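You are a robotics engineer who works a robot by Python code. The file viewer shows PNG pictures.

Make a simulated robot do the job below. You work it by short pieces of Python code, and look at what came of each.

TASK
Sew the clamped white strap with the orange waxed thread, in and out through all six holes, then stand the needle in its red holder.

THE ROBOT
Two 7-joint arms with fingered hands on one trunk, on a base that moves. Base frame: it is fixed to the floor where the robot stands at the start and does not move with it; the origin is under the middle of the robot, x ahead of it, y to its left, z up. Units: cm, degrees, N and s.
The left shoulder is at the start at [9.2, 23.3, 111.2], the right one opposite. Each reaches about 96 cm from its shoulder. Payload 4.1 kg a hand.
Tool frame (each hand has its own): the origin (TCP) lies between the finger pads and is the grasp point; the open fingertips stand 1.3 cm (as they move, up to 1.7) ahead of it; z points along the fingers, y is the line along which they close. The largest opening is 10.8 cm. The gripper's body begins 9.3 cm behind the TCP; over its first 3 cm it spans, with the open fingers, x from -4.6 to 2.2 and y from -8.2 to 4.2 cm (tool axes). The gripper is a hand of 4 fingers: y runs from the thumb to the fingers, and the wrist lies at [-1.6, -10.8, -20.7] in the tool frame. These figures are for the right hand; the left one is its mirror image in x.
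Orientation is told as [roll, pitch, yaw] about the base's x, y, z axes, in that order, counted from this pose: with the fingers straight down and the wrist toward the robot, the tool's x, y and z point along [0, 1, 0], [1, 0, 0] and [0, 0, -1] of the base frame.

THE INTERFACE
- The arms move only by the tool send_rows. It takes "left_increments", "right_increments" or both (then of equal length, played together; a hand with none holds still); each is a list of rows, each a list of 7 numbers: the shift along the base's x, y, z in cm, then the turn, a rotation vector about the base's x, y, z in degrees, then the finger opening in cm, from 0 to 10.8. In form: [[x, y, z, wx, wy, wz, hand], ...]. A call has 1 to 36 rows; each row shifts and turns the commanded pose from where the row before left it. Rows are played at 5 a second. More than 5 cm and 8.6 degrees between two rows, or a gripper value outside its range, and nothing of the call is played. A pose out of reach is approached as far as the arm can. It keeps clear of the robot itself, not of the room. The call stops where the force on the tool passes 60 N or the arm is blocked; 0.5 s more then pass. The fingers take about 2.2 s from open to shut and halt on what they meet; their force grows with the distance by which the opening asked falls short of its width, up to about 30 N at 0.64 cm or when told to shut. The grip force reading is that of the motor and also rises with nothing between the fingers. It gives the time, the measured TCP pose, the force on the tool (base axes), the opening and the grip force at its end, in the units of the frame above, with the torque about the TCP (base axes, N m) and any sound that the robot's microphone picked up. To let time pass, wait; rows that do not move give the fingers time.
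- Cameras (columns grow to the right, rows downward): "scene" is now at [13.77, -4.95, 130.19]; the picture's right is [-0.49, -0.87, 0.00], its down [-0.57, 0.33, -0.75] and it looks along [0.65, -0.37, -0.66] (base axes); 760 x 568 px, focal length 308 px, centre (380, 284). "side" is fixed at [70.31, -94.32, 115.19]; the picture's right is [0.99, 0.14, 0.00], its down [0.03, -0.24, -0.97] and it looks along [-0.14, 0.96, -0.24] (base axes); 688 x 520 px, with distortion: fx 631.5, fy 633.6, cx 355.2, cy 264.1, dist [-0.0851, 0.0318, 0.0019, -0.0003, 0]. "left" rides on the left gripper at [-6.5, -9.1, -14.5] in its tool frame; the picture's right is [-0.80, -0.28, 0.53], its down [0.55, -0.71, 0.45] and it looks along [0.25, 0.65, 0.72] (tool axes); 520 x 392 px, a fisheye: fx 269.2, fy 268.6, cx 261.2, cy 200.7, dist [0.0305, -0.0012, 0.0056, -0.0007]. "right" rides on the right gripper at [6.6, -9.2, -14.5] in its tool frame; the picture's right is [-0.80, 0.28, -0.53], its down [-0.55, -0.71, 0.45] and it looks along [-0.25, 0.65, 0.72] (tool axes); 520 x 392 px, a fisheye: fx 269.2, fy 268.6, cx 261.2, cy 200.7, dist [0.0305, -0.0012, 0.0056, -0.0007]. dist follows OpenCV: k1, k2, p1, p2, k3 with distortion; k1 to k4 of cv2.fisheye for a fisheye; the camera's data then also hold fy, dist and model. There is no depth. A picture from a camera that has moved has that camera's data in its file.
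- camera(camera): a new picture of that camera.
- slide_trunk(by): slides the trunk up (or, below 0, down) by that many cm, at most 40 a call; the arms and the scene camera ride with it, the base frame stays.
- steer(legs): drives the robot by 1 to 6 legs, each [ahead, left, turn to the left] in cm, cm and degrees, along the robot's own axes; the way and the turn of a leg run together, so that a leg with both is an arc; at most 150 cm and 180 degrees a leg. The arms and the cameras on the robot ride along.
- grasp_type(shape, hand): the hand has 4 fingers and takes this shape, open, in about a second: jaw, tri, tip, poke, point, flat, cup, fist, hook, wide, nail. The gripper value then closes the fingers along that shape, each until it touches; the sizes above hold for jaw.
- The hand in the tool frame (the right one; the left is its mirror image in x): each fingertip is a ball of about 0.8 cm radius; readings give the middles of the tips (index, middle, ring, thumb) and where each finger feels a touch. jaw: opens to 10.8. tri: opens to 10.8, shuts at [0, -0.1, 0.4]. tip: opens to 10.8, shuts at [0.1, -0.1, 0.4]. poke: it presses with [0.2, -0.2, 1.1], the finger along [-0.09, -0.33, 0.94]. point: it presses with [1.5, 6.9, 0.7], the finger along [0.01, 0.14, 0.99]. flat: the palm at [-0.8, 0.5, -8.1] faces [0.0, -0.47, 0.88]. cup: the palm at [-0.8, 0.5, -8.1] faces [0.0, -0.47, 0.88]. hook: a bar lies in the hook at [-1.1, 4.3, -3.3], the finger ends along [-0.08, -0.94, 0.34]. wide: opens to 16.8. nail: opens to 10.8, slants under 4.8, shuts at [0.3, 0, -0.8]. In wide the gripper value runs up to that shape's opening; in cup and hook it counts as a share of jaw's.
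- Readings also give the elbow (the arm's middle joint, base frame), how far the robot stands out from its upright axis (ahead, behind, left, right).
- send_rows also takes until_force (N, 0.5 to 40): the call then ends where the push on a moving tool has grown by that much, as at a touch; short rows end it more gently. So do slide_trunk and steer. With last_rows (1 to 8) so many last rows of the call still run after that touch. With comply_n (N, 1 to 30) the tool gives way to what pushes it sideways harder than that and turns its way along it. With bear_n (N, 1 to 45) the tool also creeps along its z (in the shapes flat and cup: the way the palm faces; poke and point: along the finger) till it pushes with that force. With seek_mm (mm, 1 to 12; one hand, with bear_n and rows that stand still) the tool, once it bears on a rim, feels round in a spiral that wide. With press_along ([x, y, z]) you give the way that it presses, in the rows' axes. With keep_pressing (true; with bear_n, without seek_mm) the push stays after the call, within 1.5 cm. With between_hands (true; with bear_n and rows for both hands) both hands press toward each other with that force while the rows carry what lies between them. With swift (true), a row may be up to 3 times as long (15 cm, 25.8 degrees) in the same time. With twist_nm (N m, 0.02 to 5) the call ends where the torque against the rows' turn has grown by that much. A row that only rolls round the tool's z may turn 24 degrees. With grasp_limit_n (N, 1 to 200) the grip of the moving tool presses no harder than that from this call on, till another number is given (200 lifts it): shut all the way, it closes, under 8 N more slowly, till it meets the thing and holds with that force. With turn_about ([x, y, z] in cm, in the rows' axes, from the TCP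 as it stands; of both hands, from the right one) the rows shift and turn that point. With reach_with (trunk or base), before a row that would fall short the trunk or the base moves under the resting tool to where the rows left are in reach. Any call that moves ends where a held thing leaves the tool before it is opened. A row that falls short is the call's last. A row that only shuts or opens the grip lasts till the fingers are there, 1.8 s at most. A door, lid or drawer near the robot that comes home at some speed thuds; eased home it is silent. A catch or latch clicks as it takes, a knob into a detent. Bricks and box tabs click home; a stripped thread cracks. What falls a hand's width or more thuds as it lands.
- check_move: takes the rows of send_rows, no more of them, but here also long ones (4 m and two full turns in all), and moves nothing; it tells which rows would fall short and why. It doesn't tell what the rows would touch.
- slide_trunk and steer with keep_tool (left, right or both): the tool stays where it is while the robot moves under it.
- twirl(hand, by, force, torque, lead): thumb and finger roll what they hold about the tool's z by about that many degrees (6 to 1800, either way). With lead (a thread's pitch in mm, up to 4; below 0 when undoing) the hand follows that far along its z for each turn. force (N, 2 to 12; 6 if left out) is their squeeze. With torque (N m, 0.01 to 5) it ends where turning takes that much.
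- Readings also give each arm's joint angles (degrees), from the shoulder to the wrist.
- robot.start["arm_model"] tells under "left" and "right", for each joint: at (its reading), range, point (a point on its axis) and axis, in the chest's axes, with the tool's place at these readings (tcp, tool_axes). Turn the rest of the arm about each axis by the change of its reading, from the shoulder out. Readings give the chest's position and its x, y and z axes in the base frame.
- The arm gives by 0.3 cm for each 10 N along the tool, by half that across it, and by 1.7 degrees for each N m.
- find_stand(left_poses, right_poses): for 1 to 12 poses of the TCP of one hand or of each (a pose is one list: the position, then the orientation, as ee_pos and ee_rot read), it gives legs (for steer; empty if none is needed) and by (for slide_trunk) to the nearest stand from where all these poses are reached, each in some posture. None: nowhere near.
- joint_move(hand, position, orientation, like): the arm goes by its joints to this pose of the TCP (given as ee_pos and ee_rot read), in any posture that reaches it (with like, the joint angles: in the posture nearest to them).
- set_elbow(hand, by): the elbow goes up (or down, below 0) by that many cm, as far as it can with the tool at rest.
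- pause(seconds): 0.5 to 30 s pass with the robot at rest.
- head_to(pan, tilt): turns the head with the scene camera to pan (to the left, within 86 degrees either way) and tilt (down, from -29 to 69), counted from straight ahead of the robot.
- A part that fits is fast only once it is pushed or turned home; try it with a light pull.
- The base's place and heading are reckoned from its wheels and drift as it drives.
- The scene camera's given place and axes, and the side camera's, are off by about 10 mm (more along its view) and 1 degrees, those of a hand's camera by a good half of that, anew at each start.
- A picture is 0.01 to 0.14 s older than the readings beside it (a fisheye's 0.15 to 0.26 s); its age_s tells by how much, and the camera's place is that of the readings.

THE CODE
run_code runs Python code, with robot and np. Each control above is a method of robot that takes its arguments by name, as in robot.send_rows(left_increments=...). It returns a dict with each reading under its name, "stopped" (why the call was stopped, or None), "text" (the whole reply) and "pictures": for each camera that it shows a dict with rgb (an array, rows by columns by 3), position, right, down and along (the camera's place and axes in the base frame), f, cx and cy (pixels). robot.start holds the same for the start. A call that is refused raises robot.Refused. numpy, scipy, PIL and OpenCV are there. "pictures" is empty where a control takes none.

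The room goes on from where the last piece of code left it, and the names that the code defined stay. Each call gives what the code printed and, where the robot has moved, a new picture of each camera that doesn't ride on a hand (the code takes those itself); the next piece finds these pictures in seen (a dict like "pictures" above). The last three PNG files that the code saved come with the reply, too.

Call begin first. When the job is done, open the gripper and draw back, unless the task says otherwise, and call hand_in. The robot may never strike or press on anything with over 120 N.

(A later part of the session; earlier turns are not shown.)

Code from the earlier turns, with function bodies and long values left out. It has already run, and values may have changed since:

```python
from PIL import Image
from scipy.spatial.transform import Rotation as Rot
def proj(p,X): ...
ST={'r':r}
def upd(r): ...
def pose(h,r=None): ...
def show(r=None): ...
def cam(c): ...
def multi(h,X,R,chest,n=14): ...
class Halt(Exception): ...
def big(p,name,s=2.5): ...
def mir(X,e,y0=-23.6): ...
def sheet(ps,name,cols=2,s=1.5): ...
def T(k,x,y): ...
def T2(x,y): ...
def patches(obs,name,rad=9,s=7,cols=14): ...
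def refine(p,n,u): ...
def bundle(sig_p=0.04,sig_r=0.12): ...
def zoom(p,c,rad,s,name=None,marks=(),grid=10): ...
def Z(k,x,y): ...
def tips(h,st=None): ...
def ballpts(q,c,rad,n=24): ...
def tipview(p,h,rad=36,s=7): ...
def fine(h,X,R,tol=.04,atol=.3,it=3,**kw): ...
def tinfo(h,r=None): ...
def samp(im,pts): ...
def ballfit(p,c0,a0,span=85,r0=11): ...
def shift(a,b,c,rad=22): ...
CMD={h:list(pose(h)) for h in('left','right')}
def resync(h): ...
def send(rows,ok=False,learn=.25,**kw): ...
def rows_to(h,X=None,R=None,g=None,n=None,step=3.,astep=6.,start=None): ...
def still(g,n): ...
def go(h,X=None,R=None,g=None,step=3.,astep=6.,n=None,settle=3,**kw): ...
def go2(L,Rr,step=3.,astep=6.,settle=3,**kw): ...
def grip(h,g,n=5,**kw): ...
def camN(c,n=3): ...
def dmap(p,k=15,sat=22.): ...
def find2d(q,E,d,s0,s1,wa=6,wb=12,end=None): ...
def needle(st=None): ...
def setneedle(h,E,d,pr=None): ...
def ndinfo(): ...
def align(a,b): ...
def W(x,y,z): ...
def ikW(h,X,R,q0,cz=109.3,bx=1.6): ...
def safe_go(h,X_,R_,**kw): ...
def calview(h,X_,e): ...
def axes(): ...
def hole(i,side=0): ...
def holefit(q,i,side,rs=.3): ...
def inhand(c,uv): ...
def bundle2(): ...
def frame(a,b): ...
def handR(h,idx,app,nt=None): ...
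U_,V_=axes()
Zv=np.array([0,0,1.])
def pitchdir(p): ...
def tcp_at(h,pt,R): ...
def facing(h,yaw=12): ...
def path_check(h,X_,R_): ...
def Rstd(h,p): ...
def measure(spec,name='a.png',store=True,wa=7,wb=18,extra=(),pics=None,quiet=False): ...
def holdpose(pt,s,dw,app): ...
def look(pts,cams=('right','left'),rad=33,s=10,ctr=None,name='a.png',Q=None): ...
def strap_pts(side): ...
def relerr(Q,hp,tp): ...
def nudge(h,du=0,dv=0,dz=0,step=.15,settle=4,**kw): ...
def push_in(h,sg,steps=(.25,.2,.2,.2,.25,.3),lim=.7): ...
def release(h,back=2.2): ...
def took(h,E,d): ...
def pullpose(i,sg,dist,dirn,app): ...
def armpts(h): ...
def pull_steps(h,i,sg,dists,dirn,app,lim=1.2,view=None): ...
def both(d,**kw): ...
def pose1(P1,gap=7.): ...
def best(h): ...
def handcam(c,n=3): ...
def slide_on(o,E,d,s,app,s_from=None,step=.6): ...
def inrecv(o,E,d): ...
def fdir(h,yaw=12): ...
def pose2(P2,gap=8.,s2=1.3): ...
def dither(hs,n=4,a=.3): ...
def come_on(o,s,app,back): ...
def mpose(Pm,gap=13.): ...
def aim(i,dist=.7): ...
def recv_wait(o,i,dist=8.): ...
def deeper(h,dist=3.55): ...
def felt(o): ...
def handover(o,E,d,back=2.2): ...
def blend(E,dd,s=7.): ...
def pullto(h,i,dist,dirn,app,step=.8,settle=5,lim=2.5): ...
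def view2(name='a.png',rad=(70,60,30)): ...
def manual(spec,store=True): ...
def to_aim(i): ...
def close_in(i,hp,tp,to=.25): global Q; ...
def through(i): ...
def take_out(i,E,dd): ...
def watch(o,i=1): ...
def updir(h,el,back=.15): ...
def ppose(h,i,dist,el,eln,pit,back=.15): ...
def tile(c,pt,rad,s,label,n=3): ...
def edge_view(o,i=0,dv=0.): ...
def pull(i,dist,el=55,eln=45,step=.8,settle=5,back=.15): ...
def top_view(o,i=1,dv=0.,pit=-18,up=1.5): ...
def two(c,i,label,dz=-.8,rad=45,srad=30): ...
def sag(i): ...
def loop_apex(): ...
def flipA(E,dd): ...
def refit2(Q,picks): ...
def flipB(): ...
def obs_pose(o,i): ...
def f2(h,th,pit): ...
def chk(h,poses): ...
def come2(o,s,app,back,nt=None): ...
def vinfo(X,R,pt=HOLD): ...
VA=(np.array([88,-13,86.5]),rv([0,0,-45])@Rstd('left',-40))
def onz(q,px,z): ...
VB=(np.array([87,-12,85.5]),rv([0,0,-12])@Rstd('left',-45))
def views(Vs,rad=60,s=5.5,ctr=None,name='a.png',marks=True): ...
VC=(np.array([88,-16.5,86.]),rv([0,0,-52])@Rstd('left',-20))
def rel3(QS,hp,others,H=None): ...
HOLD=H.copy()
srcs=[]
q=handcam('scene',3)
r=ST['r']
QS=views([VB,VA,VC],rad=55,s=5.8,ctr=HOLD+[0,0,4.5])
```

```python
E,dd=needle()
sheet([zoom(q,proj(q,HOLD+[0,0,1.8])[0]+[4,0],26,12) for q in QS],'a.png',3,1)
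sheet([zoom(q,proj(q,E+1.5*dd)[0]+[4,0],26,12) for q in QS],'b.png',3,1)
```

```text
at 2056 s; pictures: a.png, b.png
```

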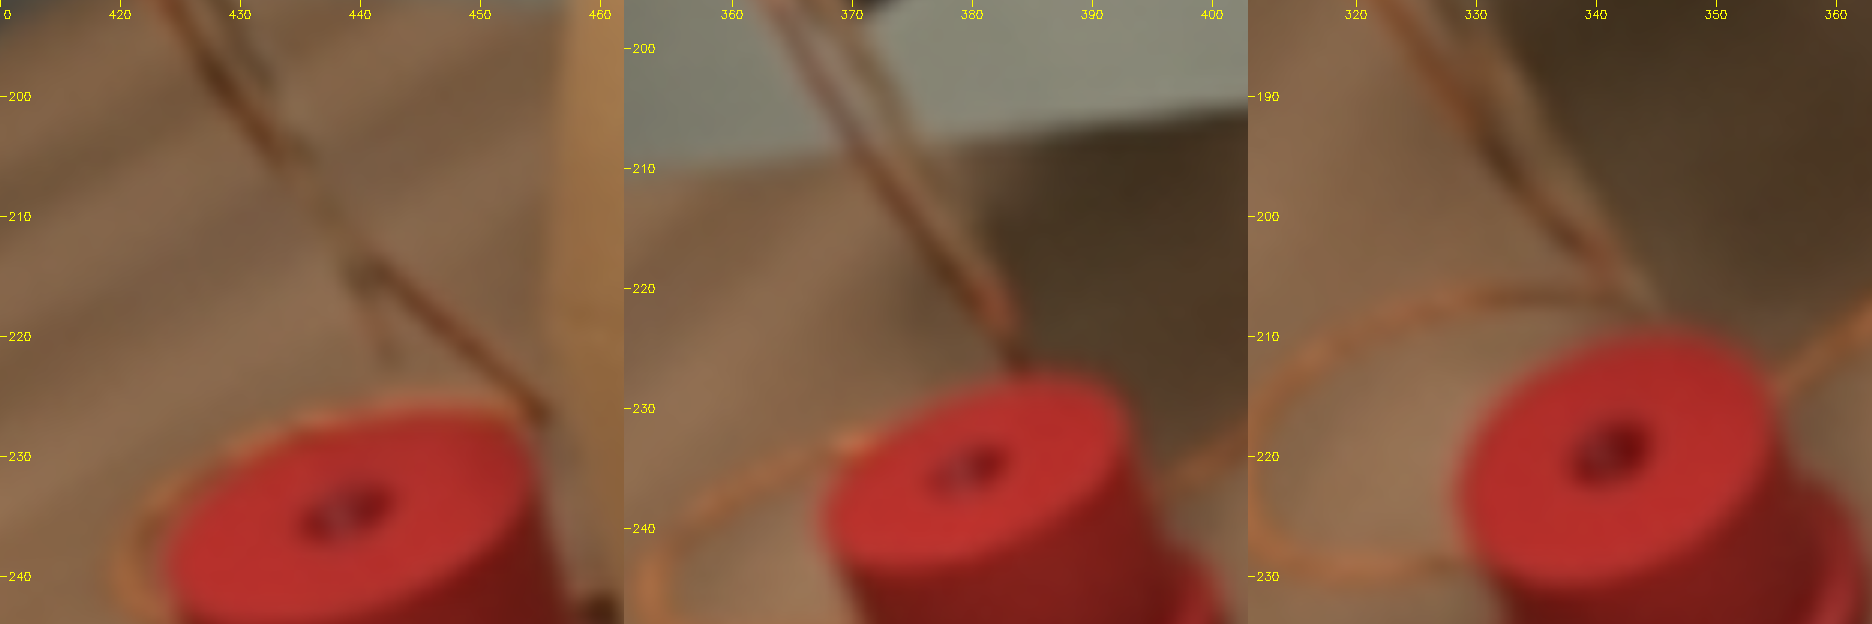

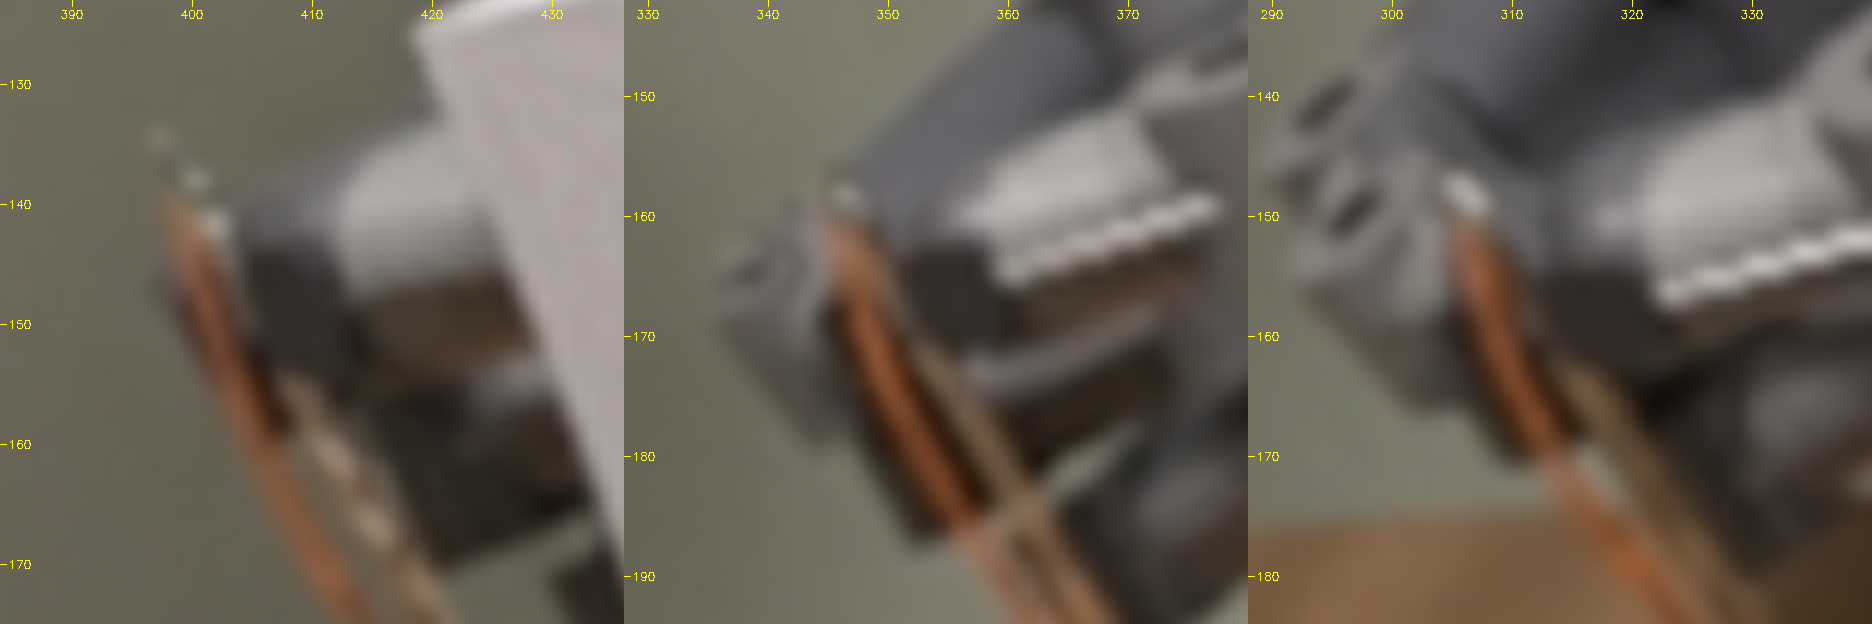

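```python
H,(T_,Ey),Q2=rel3(QS,[(438.8,235),(379.7,235.3),(341.2,220)],[[(442.7,222.5),(383.5,224),(345,209.3)],[(397,133.5),(344.5,155.5),(304.5,146)]],H=HOLD)
d=T_-Ey; print(np.linalg.norm(d),d/np.linalg.norm(d)); d/=np.linalg.norm(d)
setneedle('right',T_-8.5*d,d); ndinfo()
DW=np.array([0,-.06,-1.]); DW/=np.linalg.norm(DW)
X,R=holdpose(HOLD+[0,0,1.2],8.5,DW,fdir('right',0)); path_check('right',X,R)
for pt in [(-5.1,0,-14),(-5.1,0,-9),(-5.1,4,-9),(-5.1,-4,-9),(-1.6,-10.8,-20.7)]: print(pt,(X+R@np.array(pt)).round(1))
go('right',X,R,step=.3,astep=1.5,settle=3,until_force=3)
X,R=holdpose(HOLD+[0,0,.5],8.5,DW,fdir('right',0)); go('right',X,R,step=.2,astep=2,settle=6,until_force=2.5); tinfo('right'); print(X)
QS=views([VC,VA,VB],rad=26,s=12,ctr=HOLD+[0,0,1.],marks=False); tinfo('right'); print(ST['r']['left_elbow'],ST['r']['right_elbow'])
```

```text
pt-hole [-0.795 -0.258  1.267] miss [0.031 0.053 0.039]
pt-hole [-0.258  0.593  9.81 ] miss [0.028 0.051 0.043]
8.602342485326846 [-0.062 -0.099 -0.993]
needle in right s=1.30 pinch [ 0.252  0.389 -0.019] dir [-0.979  0.078 -0.189] slopes y -4.6 z 10.9
right every row is in reach
(-5.1, 0, -14) [ 85.5 -39.1  79.6]
(-5.1, 0, -9) [ 85.9 -34.1  80.2]
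(-5.1, 4, -9) [ 89.8 -34.4  79.9]
(-5.1, -4, -9) [ 81.9 -33.9  80.5]
(-1.6, -10.8, -20.7) [ 74.4 -45.4  83. ]
right [87.04, -25.94, 85.67] gf 5.3 w 0.02 tips [ 0.36  0.64 -0.65] [ 0.27 -0.54 -0.94] touch [[0.21, 0.22, -0.21], None, None, None] F [-0.04, 0.35, 0.06]
[ 86.929 -25.944  85.747]
[[303.2, 154.1], [321.1, 186.3], [337.2, 216.5], [338.8, 219.7]] None
Traceback (most recent call last):
  File "code196", line 9, in <module>
    QS=views([VC,VA,VB],rad=26,s=12,ctr=HOLD+[0,0,1.],marks=False); tinfo('right'); print(ST['r']['left_elbow'],ST['r']['right_elbow'])
  File "code185", line 9, in views
    tl.append(zoom(q,proj(q,E+7*dd if ctr is None else ctr)[0],rad,s,marks=proj(q,pts) if marks else None))
              ~~~~^^^^^^^^^^^^^^^^^^^^^^^^^^^^^^^^^^^^^^^^^^^^^^^^^^^^^^^^^^^^^^^^^^^^^^^^^^^^^^^^^^^^^^^^
  File "code12", line 16, in zoom
    for m in marks:
             ^^^^^
TypeError: 'NoneType' object is not iterable
at 2061 s; pictures: scene, side
```

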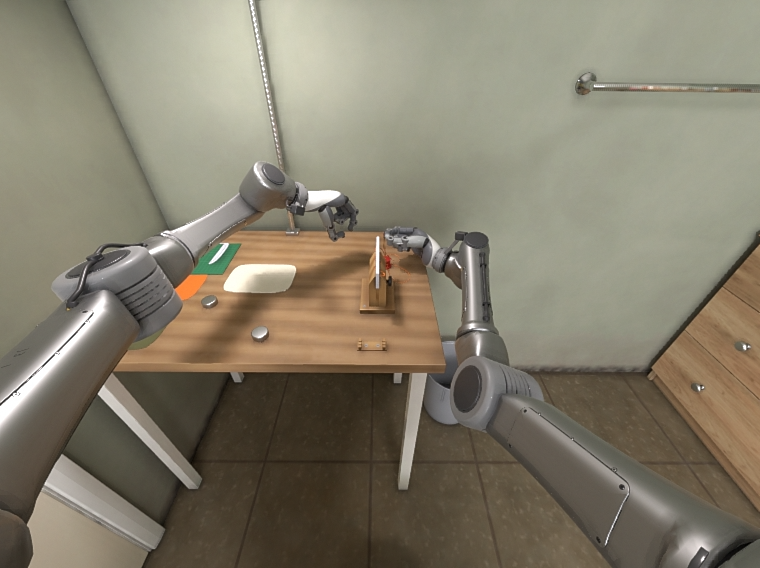

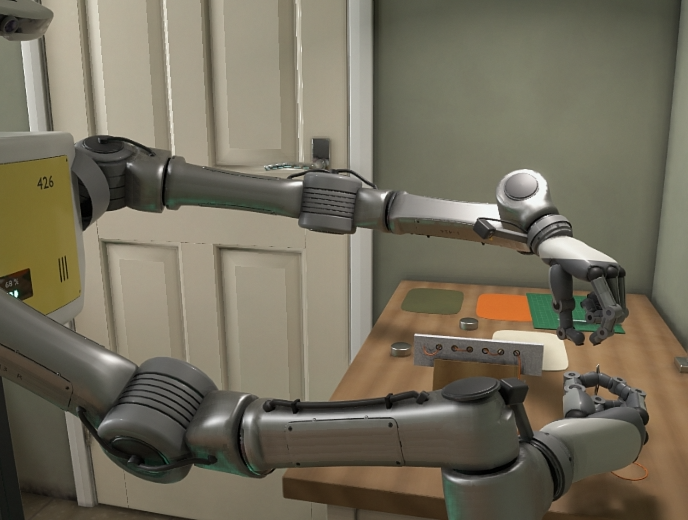

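```python
def views(Vs,rad=26,s=12,ctr=None,name='a.png'):
    out=[]; tl=[]
    for V in Vs:
        go('left',*V,step=1,astep=4,settle=5,until_force=4); q=handcam('left',5); out.append(q)
        E,dd=needle(); print(proj(q,[E,E+8.5*dd,HOLD]).round(1).tolist(),ST['r']['stopped'])
        tl.append(zoom(q,proj(q,ctr)[0],rad,s))
    sheet(tl,name,len(tl),1); return out
QS=views([VC,VA,VB],ctr=HOLD+[0,0,1.]); tinfo('right'); print(ST['r']['left_elbow'],ST['r']['right_elbow'])
```

```text
[[303.0, 153.2], [337.3, 215.2], [339.0, 218.4]] None
[[345.1, 164.1], [377.1, 232.6], [378.7, 236.3]] None
[[398.6, 142.9], [436.6, 229.7], [438.1, 234.5]] None
right [87.03, -25.92, 85.67] gf 5.3 w 0.02 tips [ 0.36  0.64 -0.65] [ 0.27 -0.54 -0.94] touch [[0.26, 0.14, -0.18], None, None, None] F [0.06, -0.15, 0.2]
[46.41, 20.72, 106.21] [40.35, -38.32, 83.64]
at 2068 s; pictures: scene, side, a.png
```

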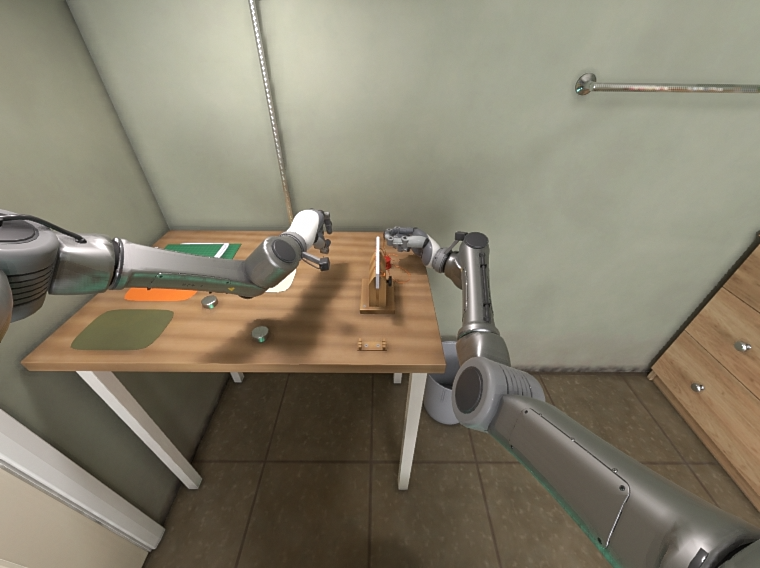

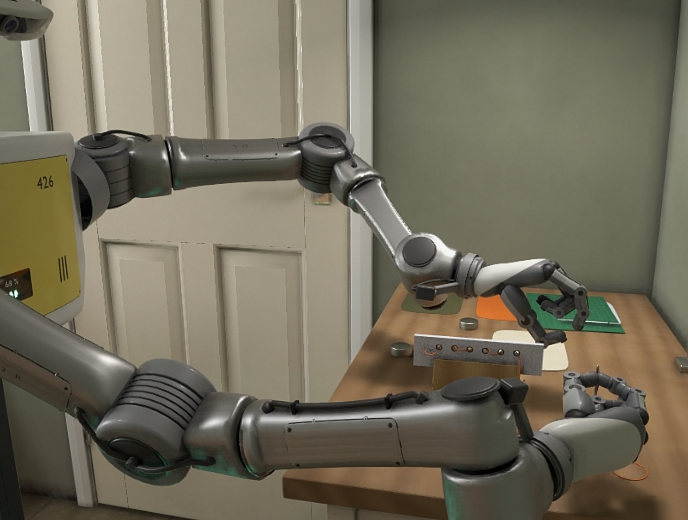

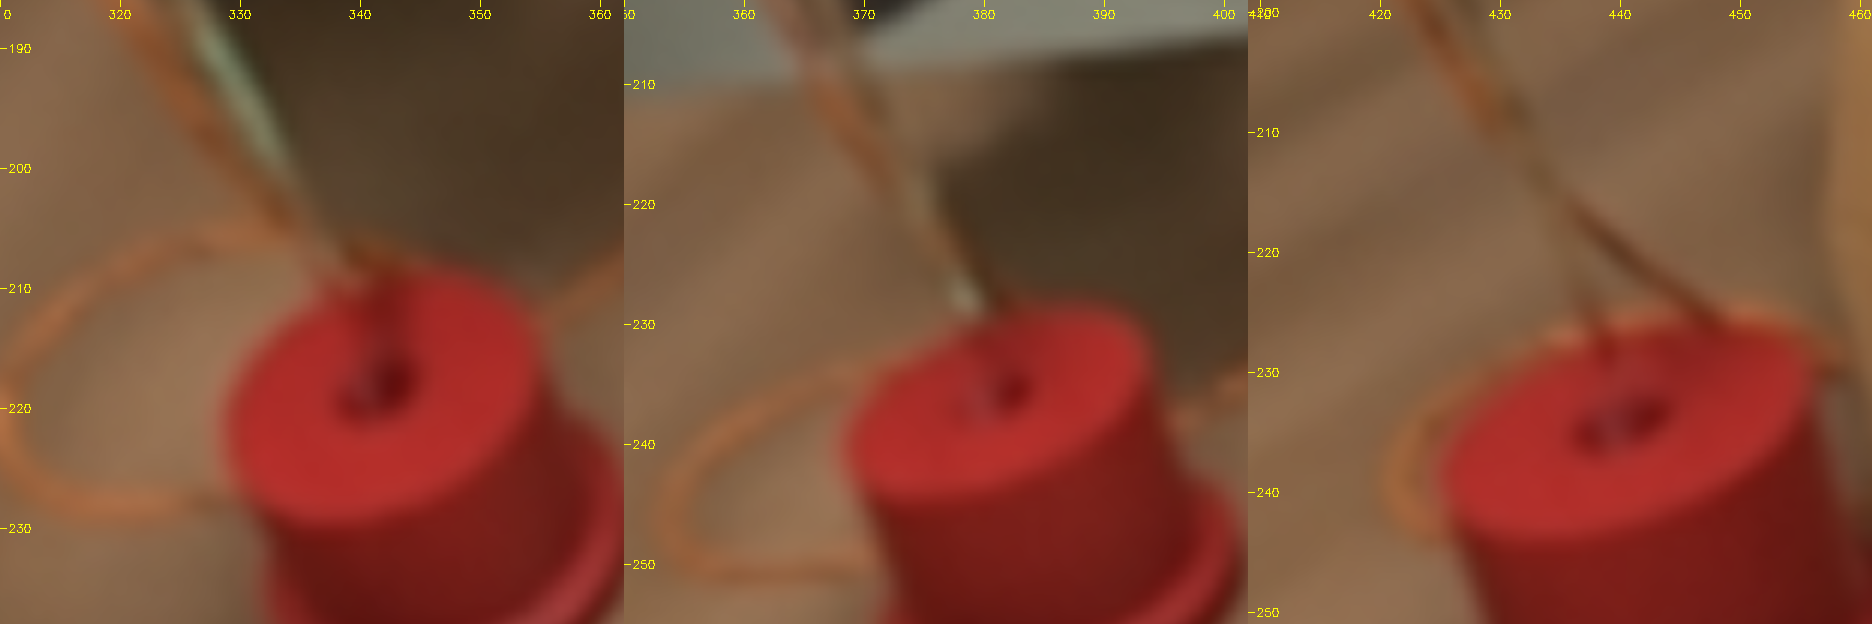

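```python
H,(T_,),Q2=rel3(QS,[(341.3,218.3),(380.7,236.2),(440.2,234.3)],[[(340.7,215),(380.2,232.5),(439.2,230)]],H=HOLD)
off=T_-HOLD; cx_=-np.array([off[0],off[1],0]); print(cx_)
if np.linalg.norm(cx_)>.3: raise Halt()
go('right',CMD['right'][0]+cx_,None,settle=4)
z0=pose('right')[0][2]; r=grip('right',0,5); F0=np.array(r['right_mean force']); tot=0
for s_ in (.35,.25,.25,.25,.25):
    r=go('right',CMD['right'][0]+s_*np.array([0,-.03,-1]),None,step=.13,settle=5); F=np.array(r['right_mean force'])-F0; tot+=s_; print('down %.2f'%tot,F,pose('right')[0],r['right_gripper_force'])
    if np.linalg.norm(F)>.95: print('RESISTANCE'); break
QS=views([VB,VC],rad=55,s=8,ctr=HOLD+[0,0,3.]); tinfo('right'); print(ST['r']['left_elbow'],ST['r']['right_elbow'])
```

```text
pt-hole [-0.117  0.028  0.507] miss [0.025 0.015 0.022]
[ 0.117 -0.028 -0.   ]
down 0.35 [ 0.38  0.34 -0.21] [ 87.01 -26.02  85.26] 5.3
down 0.60 [ 0.15  0.19 -0.26] [ 87.07 -26.    85.01] 5.0
down 0.85 [ 0.3   0.27 -0.43] [ 87.11 -25.99  84.85] 4.8
down 1.10 [-0.2   0.33  0.15] [ 87.09 -26.05  84.53] 4.3
down 1.35 [ 0.4   0.35 -0.54] [ 86.99 -25.95  84.45] 4.8
[[406.0, 159.5], [440.2, 243.6], [438.1, 236.1]] None
[[309.1, 166.3], [340.6, 224.5], [339.0, 219.6]] None
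right [87.0, -25.97, 84.45] gf 5.2 w 0.02 tips [ 0.36  0.64 -0.65] [ 0.27 -0.54 -0.94] touch [[0.26, 0.21, -0.17], None, None, None] F [-0.13, 0.19, 0.15]
[49.34, 12.64, 102.91] [40.32, -40.42, 82.73]
at 2083 s; pictures: scene, side, a.png
```

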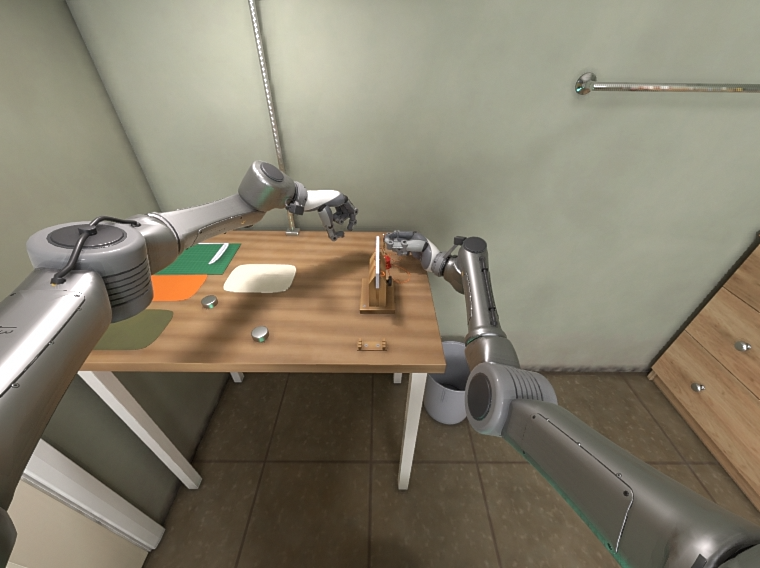

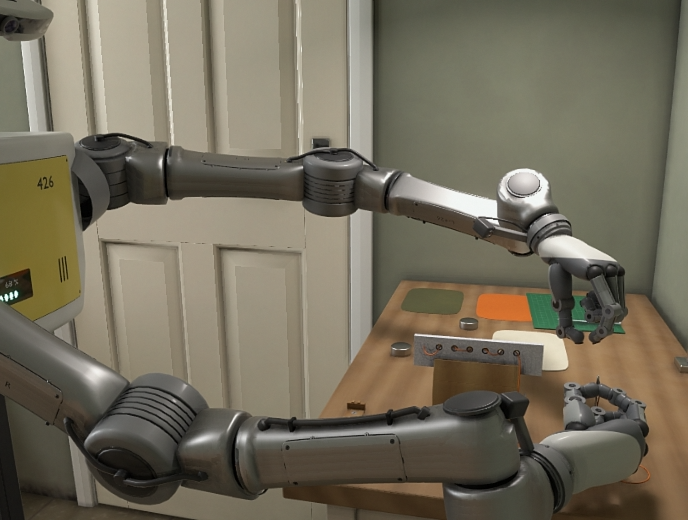

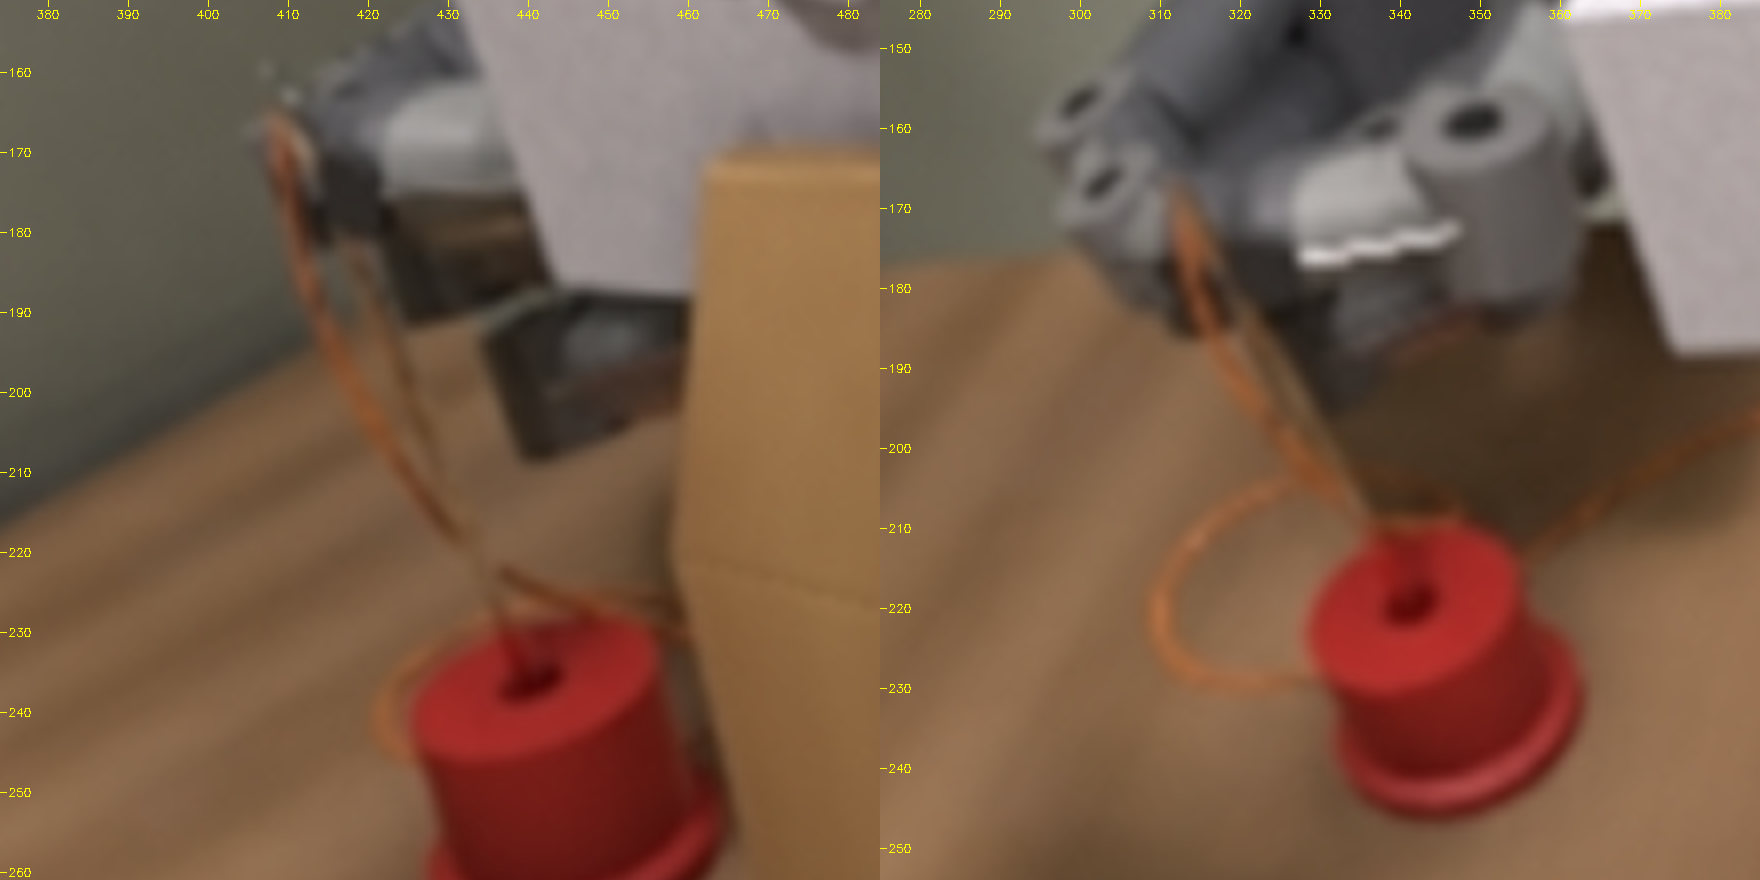

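```python
r=grip('right',0,8); F0=np.array(r['right_mean force']); tot=0
for s_ in (.3,.25,.2,.15,.15,.15,.12):
    r=go('right',CMD['right'][0]+s_*np.array([0,-.02,-1]),None,step=.12,settle=8); F=np.array(r['right_mean force'])-F0; tot+=s_; print('down %.2f'%tot,F,pose('right')[0],r['right_gripper_force'],r['right_torque'])
    if np.linalg.norm(F)>.7: print('RESISTANCE'); break
QS=views([VC,VB],rad=55,s=8,ctr=HOLD+[0,0,2.5]); tinfo('right'); print(ST['r']['left_elbow'],ST['r']['right_elbow'])
```

```text
down 0.30 [-0.2   0.23 -0.06] [ 87.16 -25.99  84.1 ] 4.7 [0.03, 0.02, -0.01]
down 0.55 [ 0.11  0.   -0.04] [ 87.26 -25.95  83.82] 5.0 [-0.03, -0.05, 0.0]
down 0.75 [0.   0.06 0.18] [ 86.95 -26.03  83.68] 4.9 [-0.03, -0.02, 0.02]
down 0.90 [-0.05  0.1  -0.01] [ 87.03 -26.02  83.51] 5.5 [0.01, 0.02, 0.04]
down 1.05 [-0.32  0.38  0.32] [ 87.1  -25.99  83.26] 4.9 [-0.04, 0.03, -0.01]
down 1.20 [-0.21 -0.18  3.31] [ 87.05 -26.08  83.29] 4.6 [-0.01, -0.03, 0.02]
RESISTANCE
[[313.8, 175.7], [343.6, 231.1], [339.0, 219.4]] None
[[410.2, 170.7], [442.3, 251.9], [437.3, 234.2]] None
right [87.05, -26.07, 83.29] gf 4.9 w 0.02 tips [ 0.35  0.56 -0.76] [ 0.27 -0.54 -0.94] touch [[0.18, 0.28, -0.15], None, None, None] F [-0.33, -0.63, 3.31]
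[46.29, 20.48, 106.29] [40.12, -41.24, 82.98]
at 2103 s; pictures: scene, side, a.png
```

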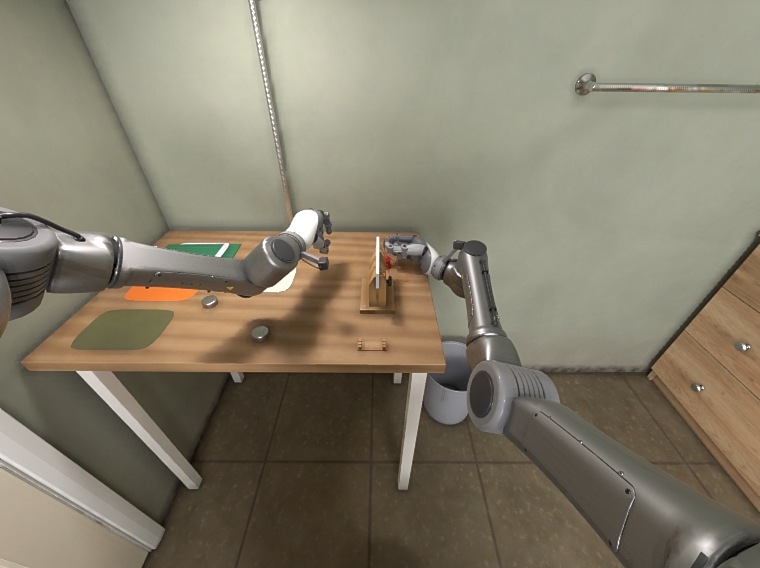

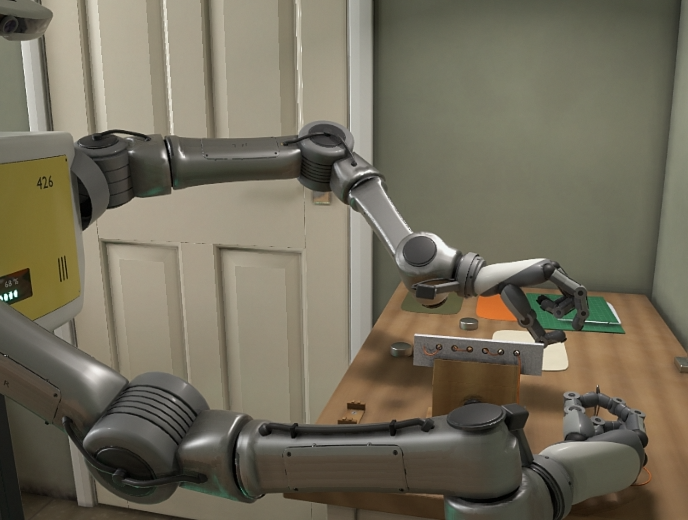

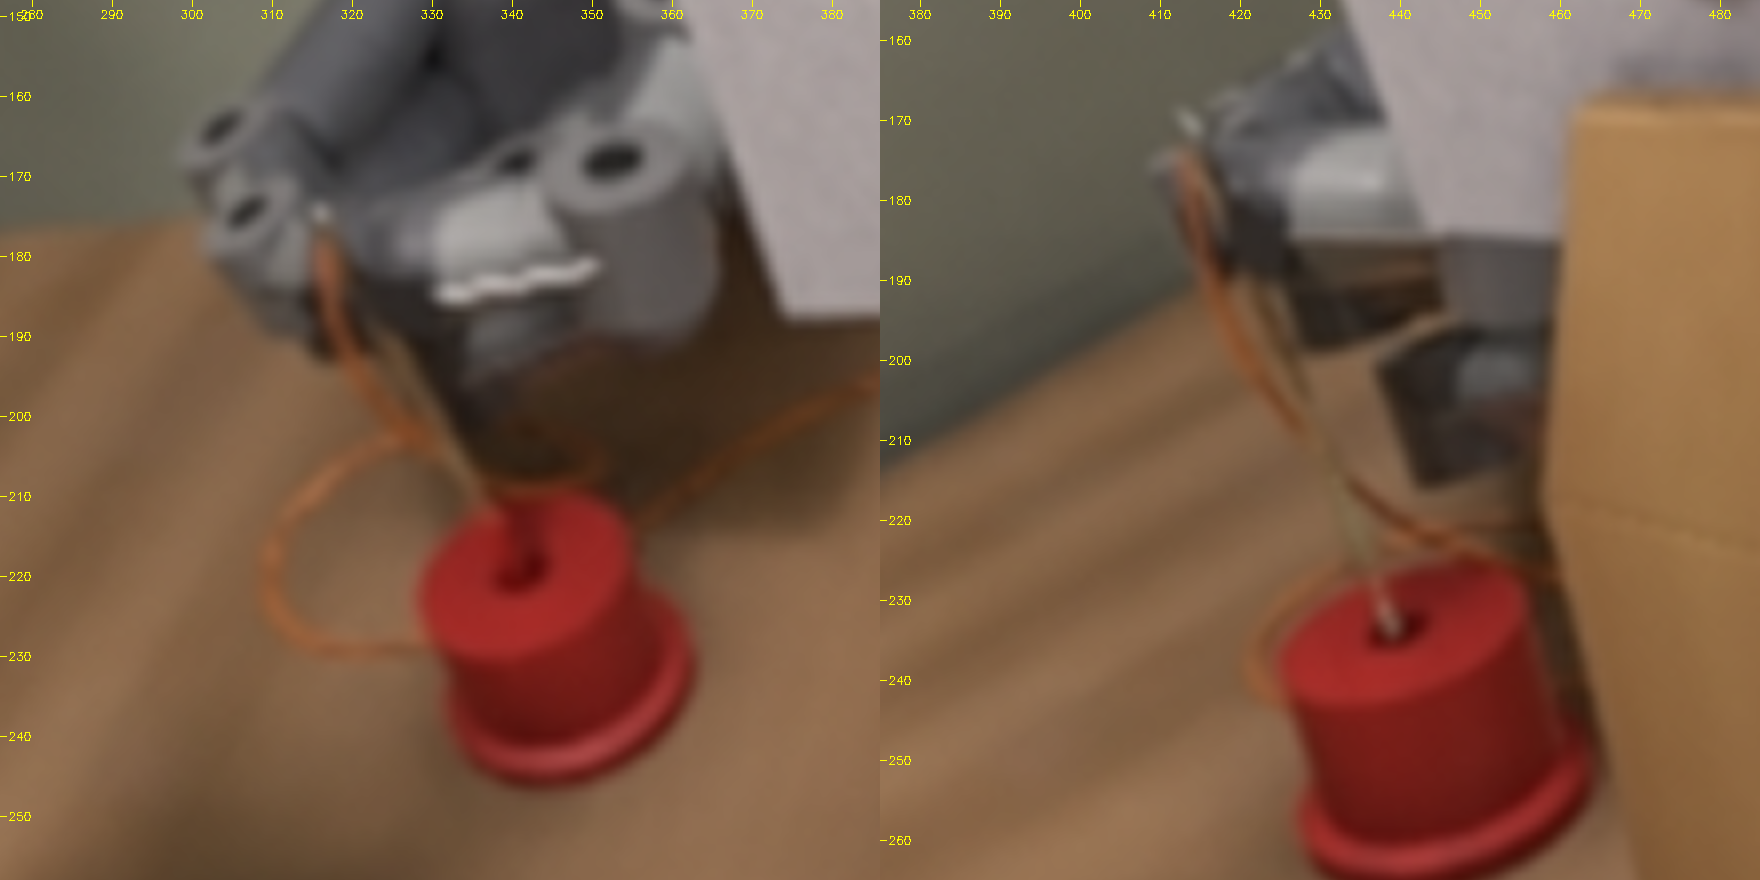

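```python
r=go('right',CMD['right'][0]+[0,0,.1],None,settle=6); tinfo('right')
grip('right',.7,3); grip('right',1.3,6); tinfo('right')
QS=views([VB],rad=55,s=8,ctr=HOLD+[0,0,2.5])
go('right',CMD['right'][0]-1.5*V_+.15*Zv,None,step=.25,settle=5,until_force=3); tinfo('right')
QS2=views([VB],rad=55,s=8,ctr=HOLD+[0,0,2.5])
sheet([zoom(q,proj(q,HOLD+[0,0,2.5])[0],55,8) for q in QS+QS2],'a.png',2,1)
```

```text
right [87.03, -26.06, 83.29] gf 5.5 w 0.02 tips [ 0.35  0.56 -0.76] [ 0.27 -0.54 -0.94] touch [[0.14, 0.3, -0.31], None, None, None] F [0.25, -1.04, 2.34]
right [87.11, -25.99, 83.19] gf 0.0 w 1.17 tips [ 0.24  1.4  -0.62] [ 0.13 -1.48 -0.89] touch None F [0.05, 0.09, -0.05]
[[410.9, 169.6], [443.2, 251.4], [438.3, 234.6]] None
right [86.91, -27.47, 83.24] gf 0.0 w 1.17 tips [ 0.24  1.4  -0.62] [ 0.13 -1.48 -0.89] touch None F [0.11, -0.06, -0.29]
[[424.0, 161.6], [455.0, 243.3], [439.0, 235.3]] None
at 2113 s; pictures: scene, side, a.png
```

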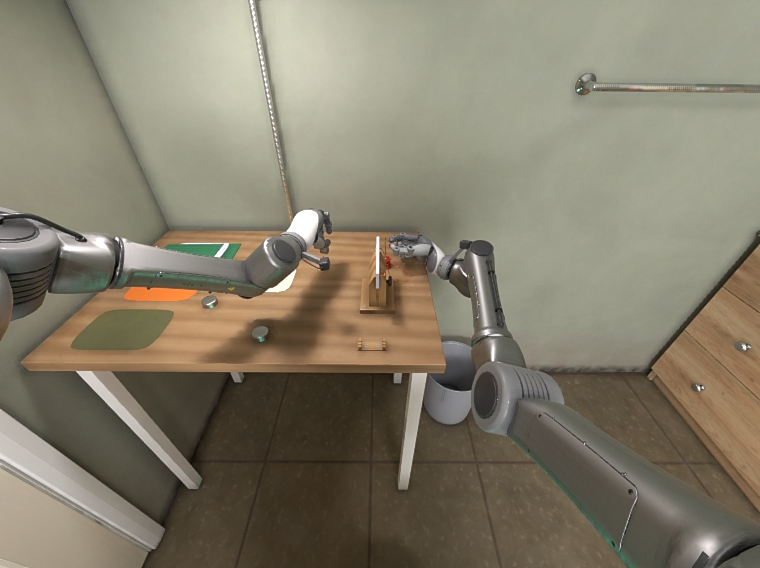

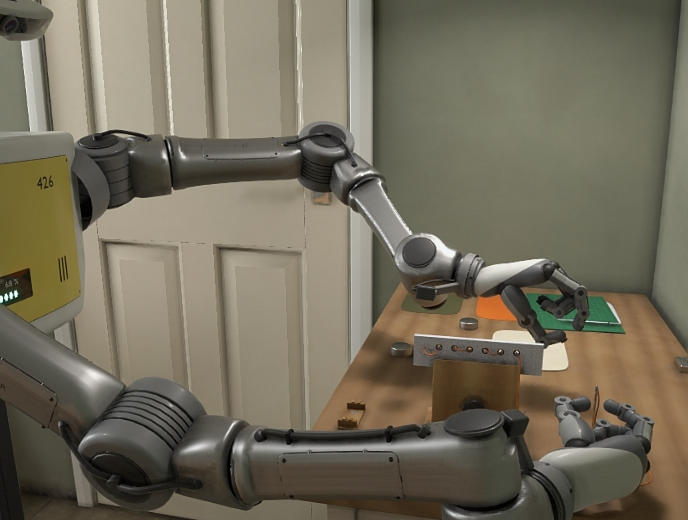

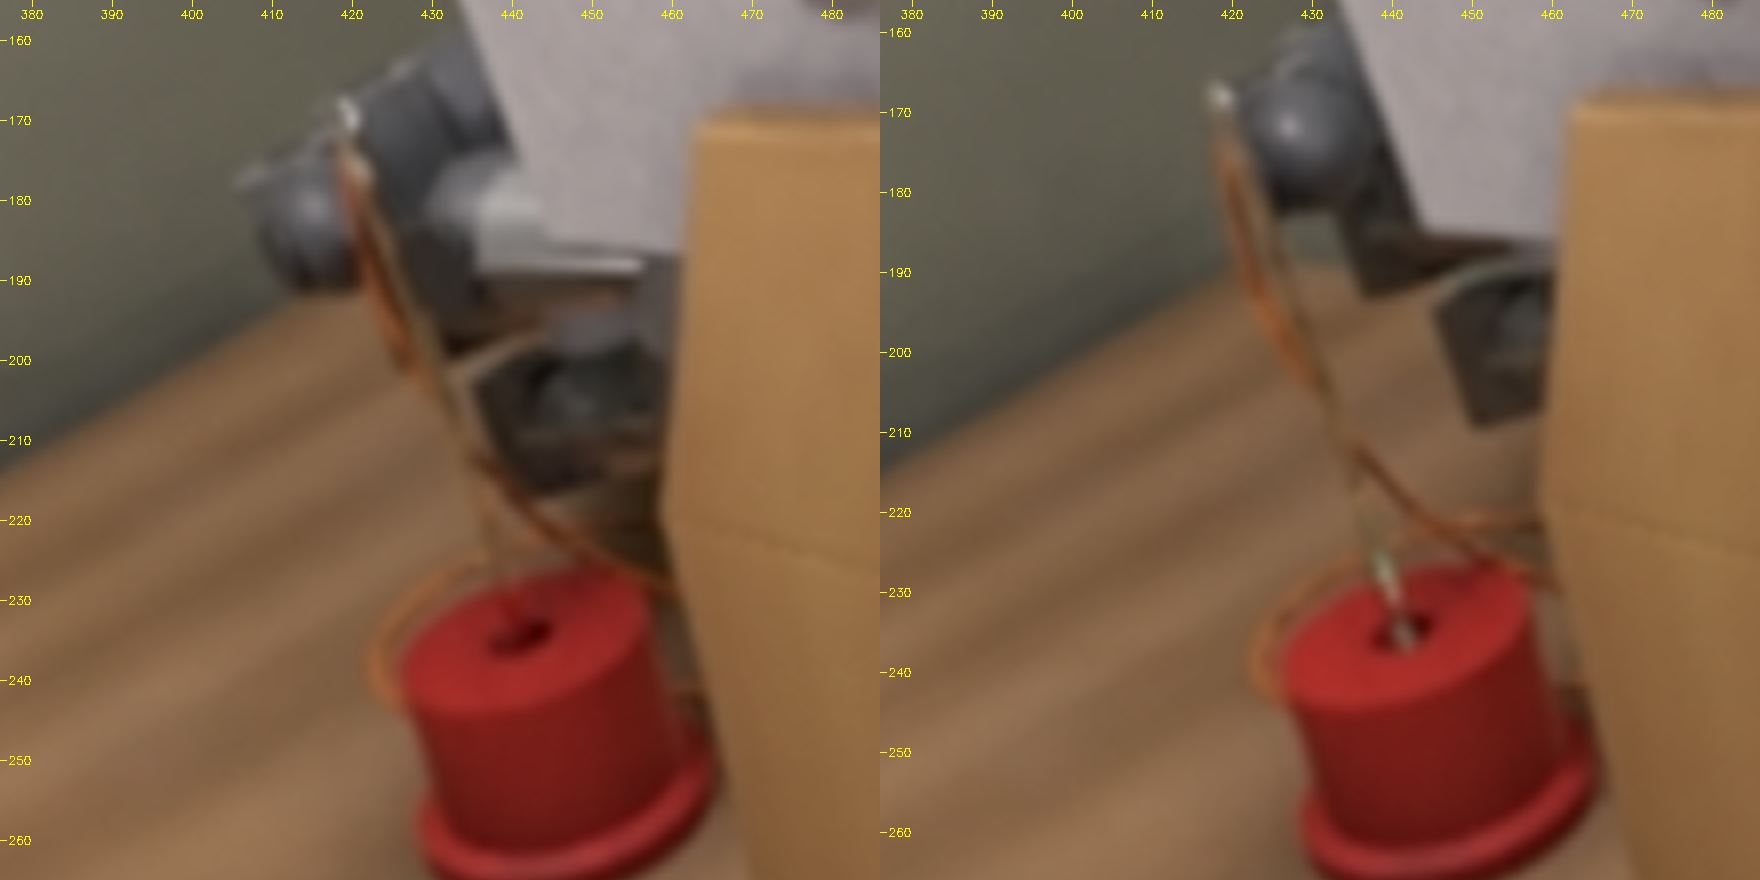

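```python
go('right',CMD['right'][0]-2*V_+1.2*Zv,None,step=.3,settle=2,until_force=3); tinfo('right')
go('right',CMD['right'][0]-4*V_+8*Zv-2*U_,None,step=.6,settle=2,until_force=4); tinfo('right'); print(ST['r']['right_elbow'])
go('right',CMD['right'][0]-6*V_+10*Zv-6*U_,None,step=1.2,settle=4,until_force=5); tinfo('right'); print(ST['r']['right_elbow'])
QS=views([VB,VA],rad=75,s=6,ctr=HOLD+[-1,0,3])
q=handcam('side',4); Image.fromarray(zoom(q,(535,410),130,4.5)).save('b.png')
```

```text
right [86.79, -29.55, 84.41] gf 0.0 w 1.17 tips [ 0.24  1.4  -0.62] [ 0.13 -1.48 -0.89] touch None F [-0.36, -0.06, -0.01]
right [84.41, -33.29, 92.72] gf 0.0 w 1.17 tips [ 0.24  1.4  -0.62] [ 0.13 -1.48 -0.89] touch None F [-0.25, 0.28, 0.26]
[39.2, -43.43, 81.18]
right [77.78, -38.83, 102.56] gf 0.0 w 1.17 tips [ 0.24  1.4  -0.62] [ 0.13 -1.48 -0.89] touch None F [0.32, 0.1, 0.13]
[37.04, -52.52, 80.14]
[[451.3, -102.4], [514.6, -23.2], [437.6, 235.0]] None
[[384.6, -20.9], [421.4, 40.9], [379.3, 237.2]] None
at 2131 s; pictures: scene, side, a.png, b.png
```

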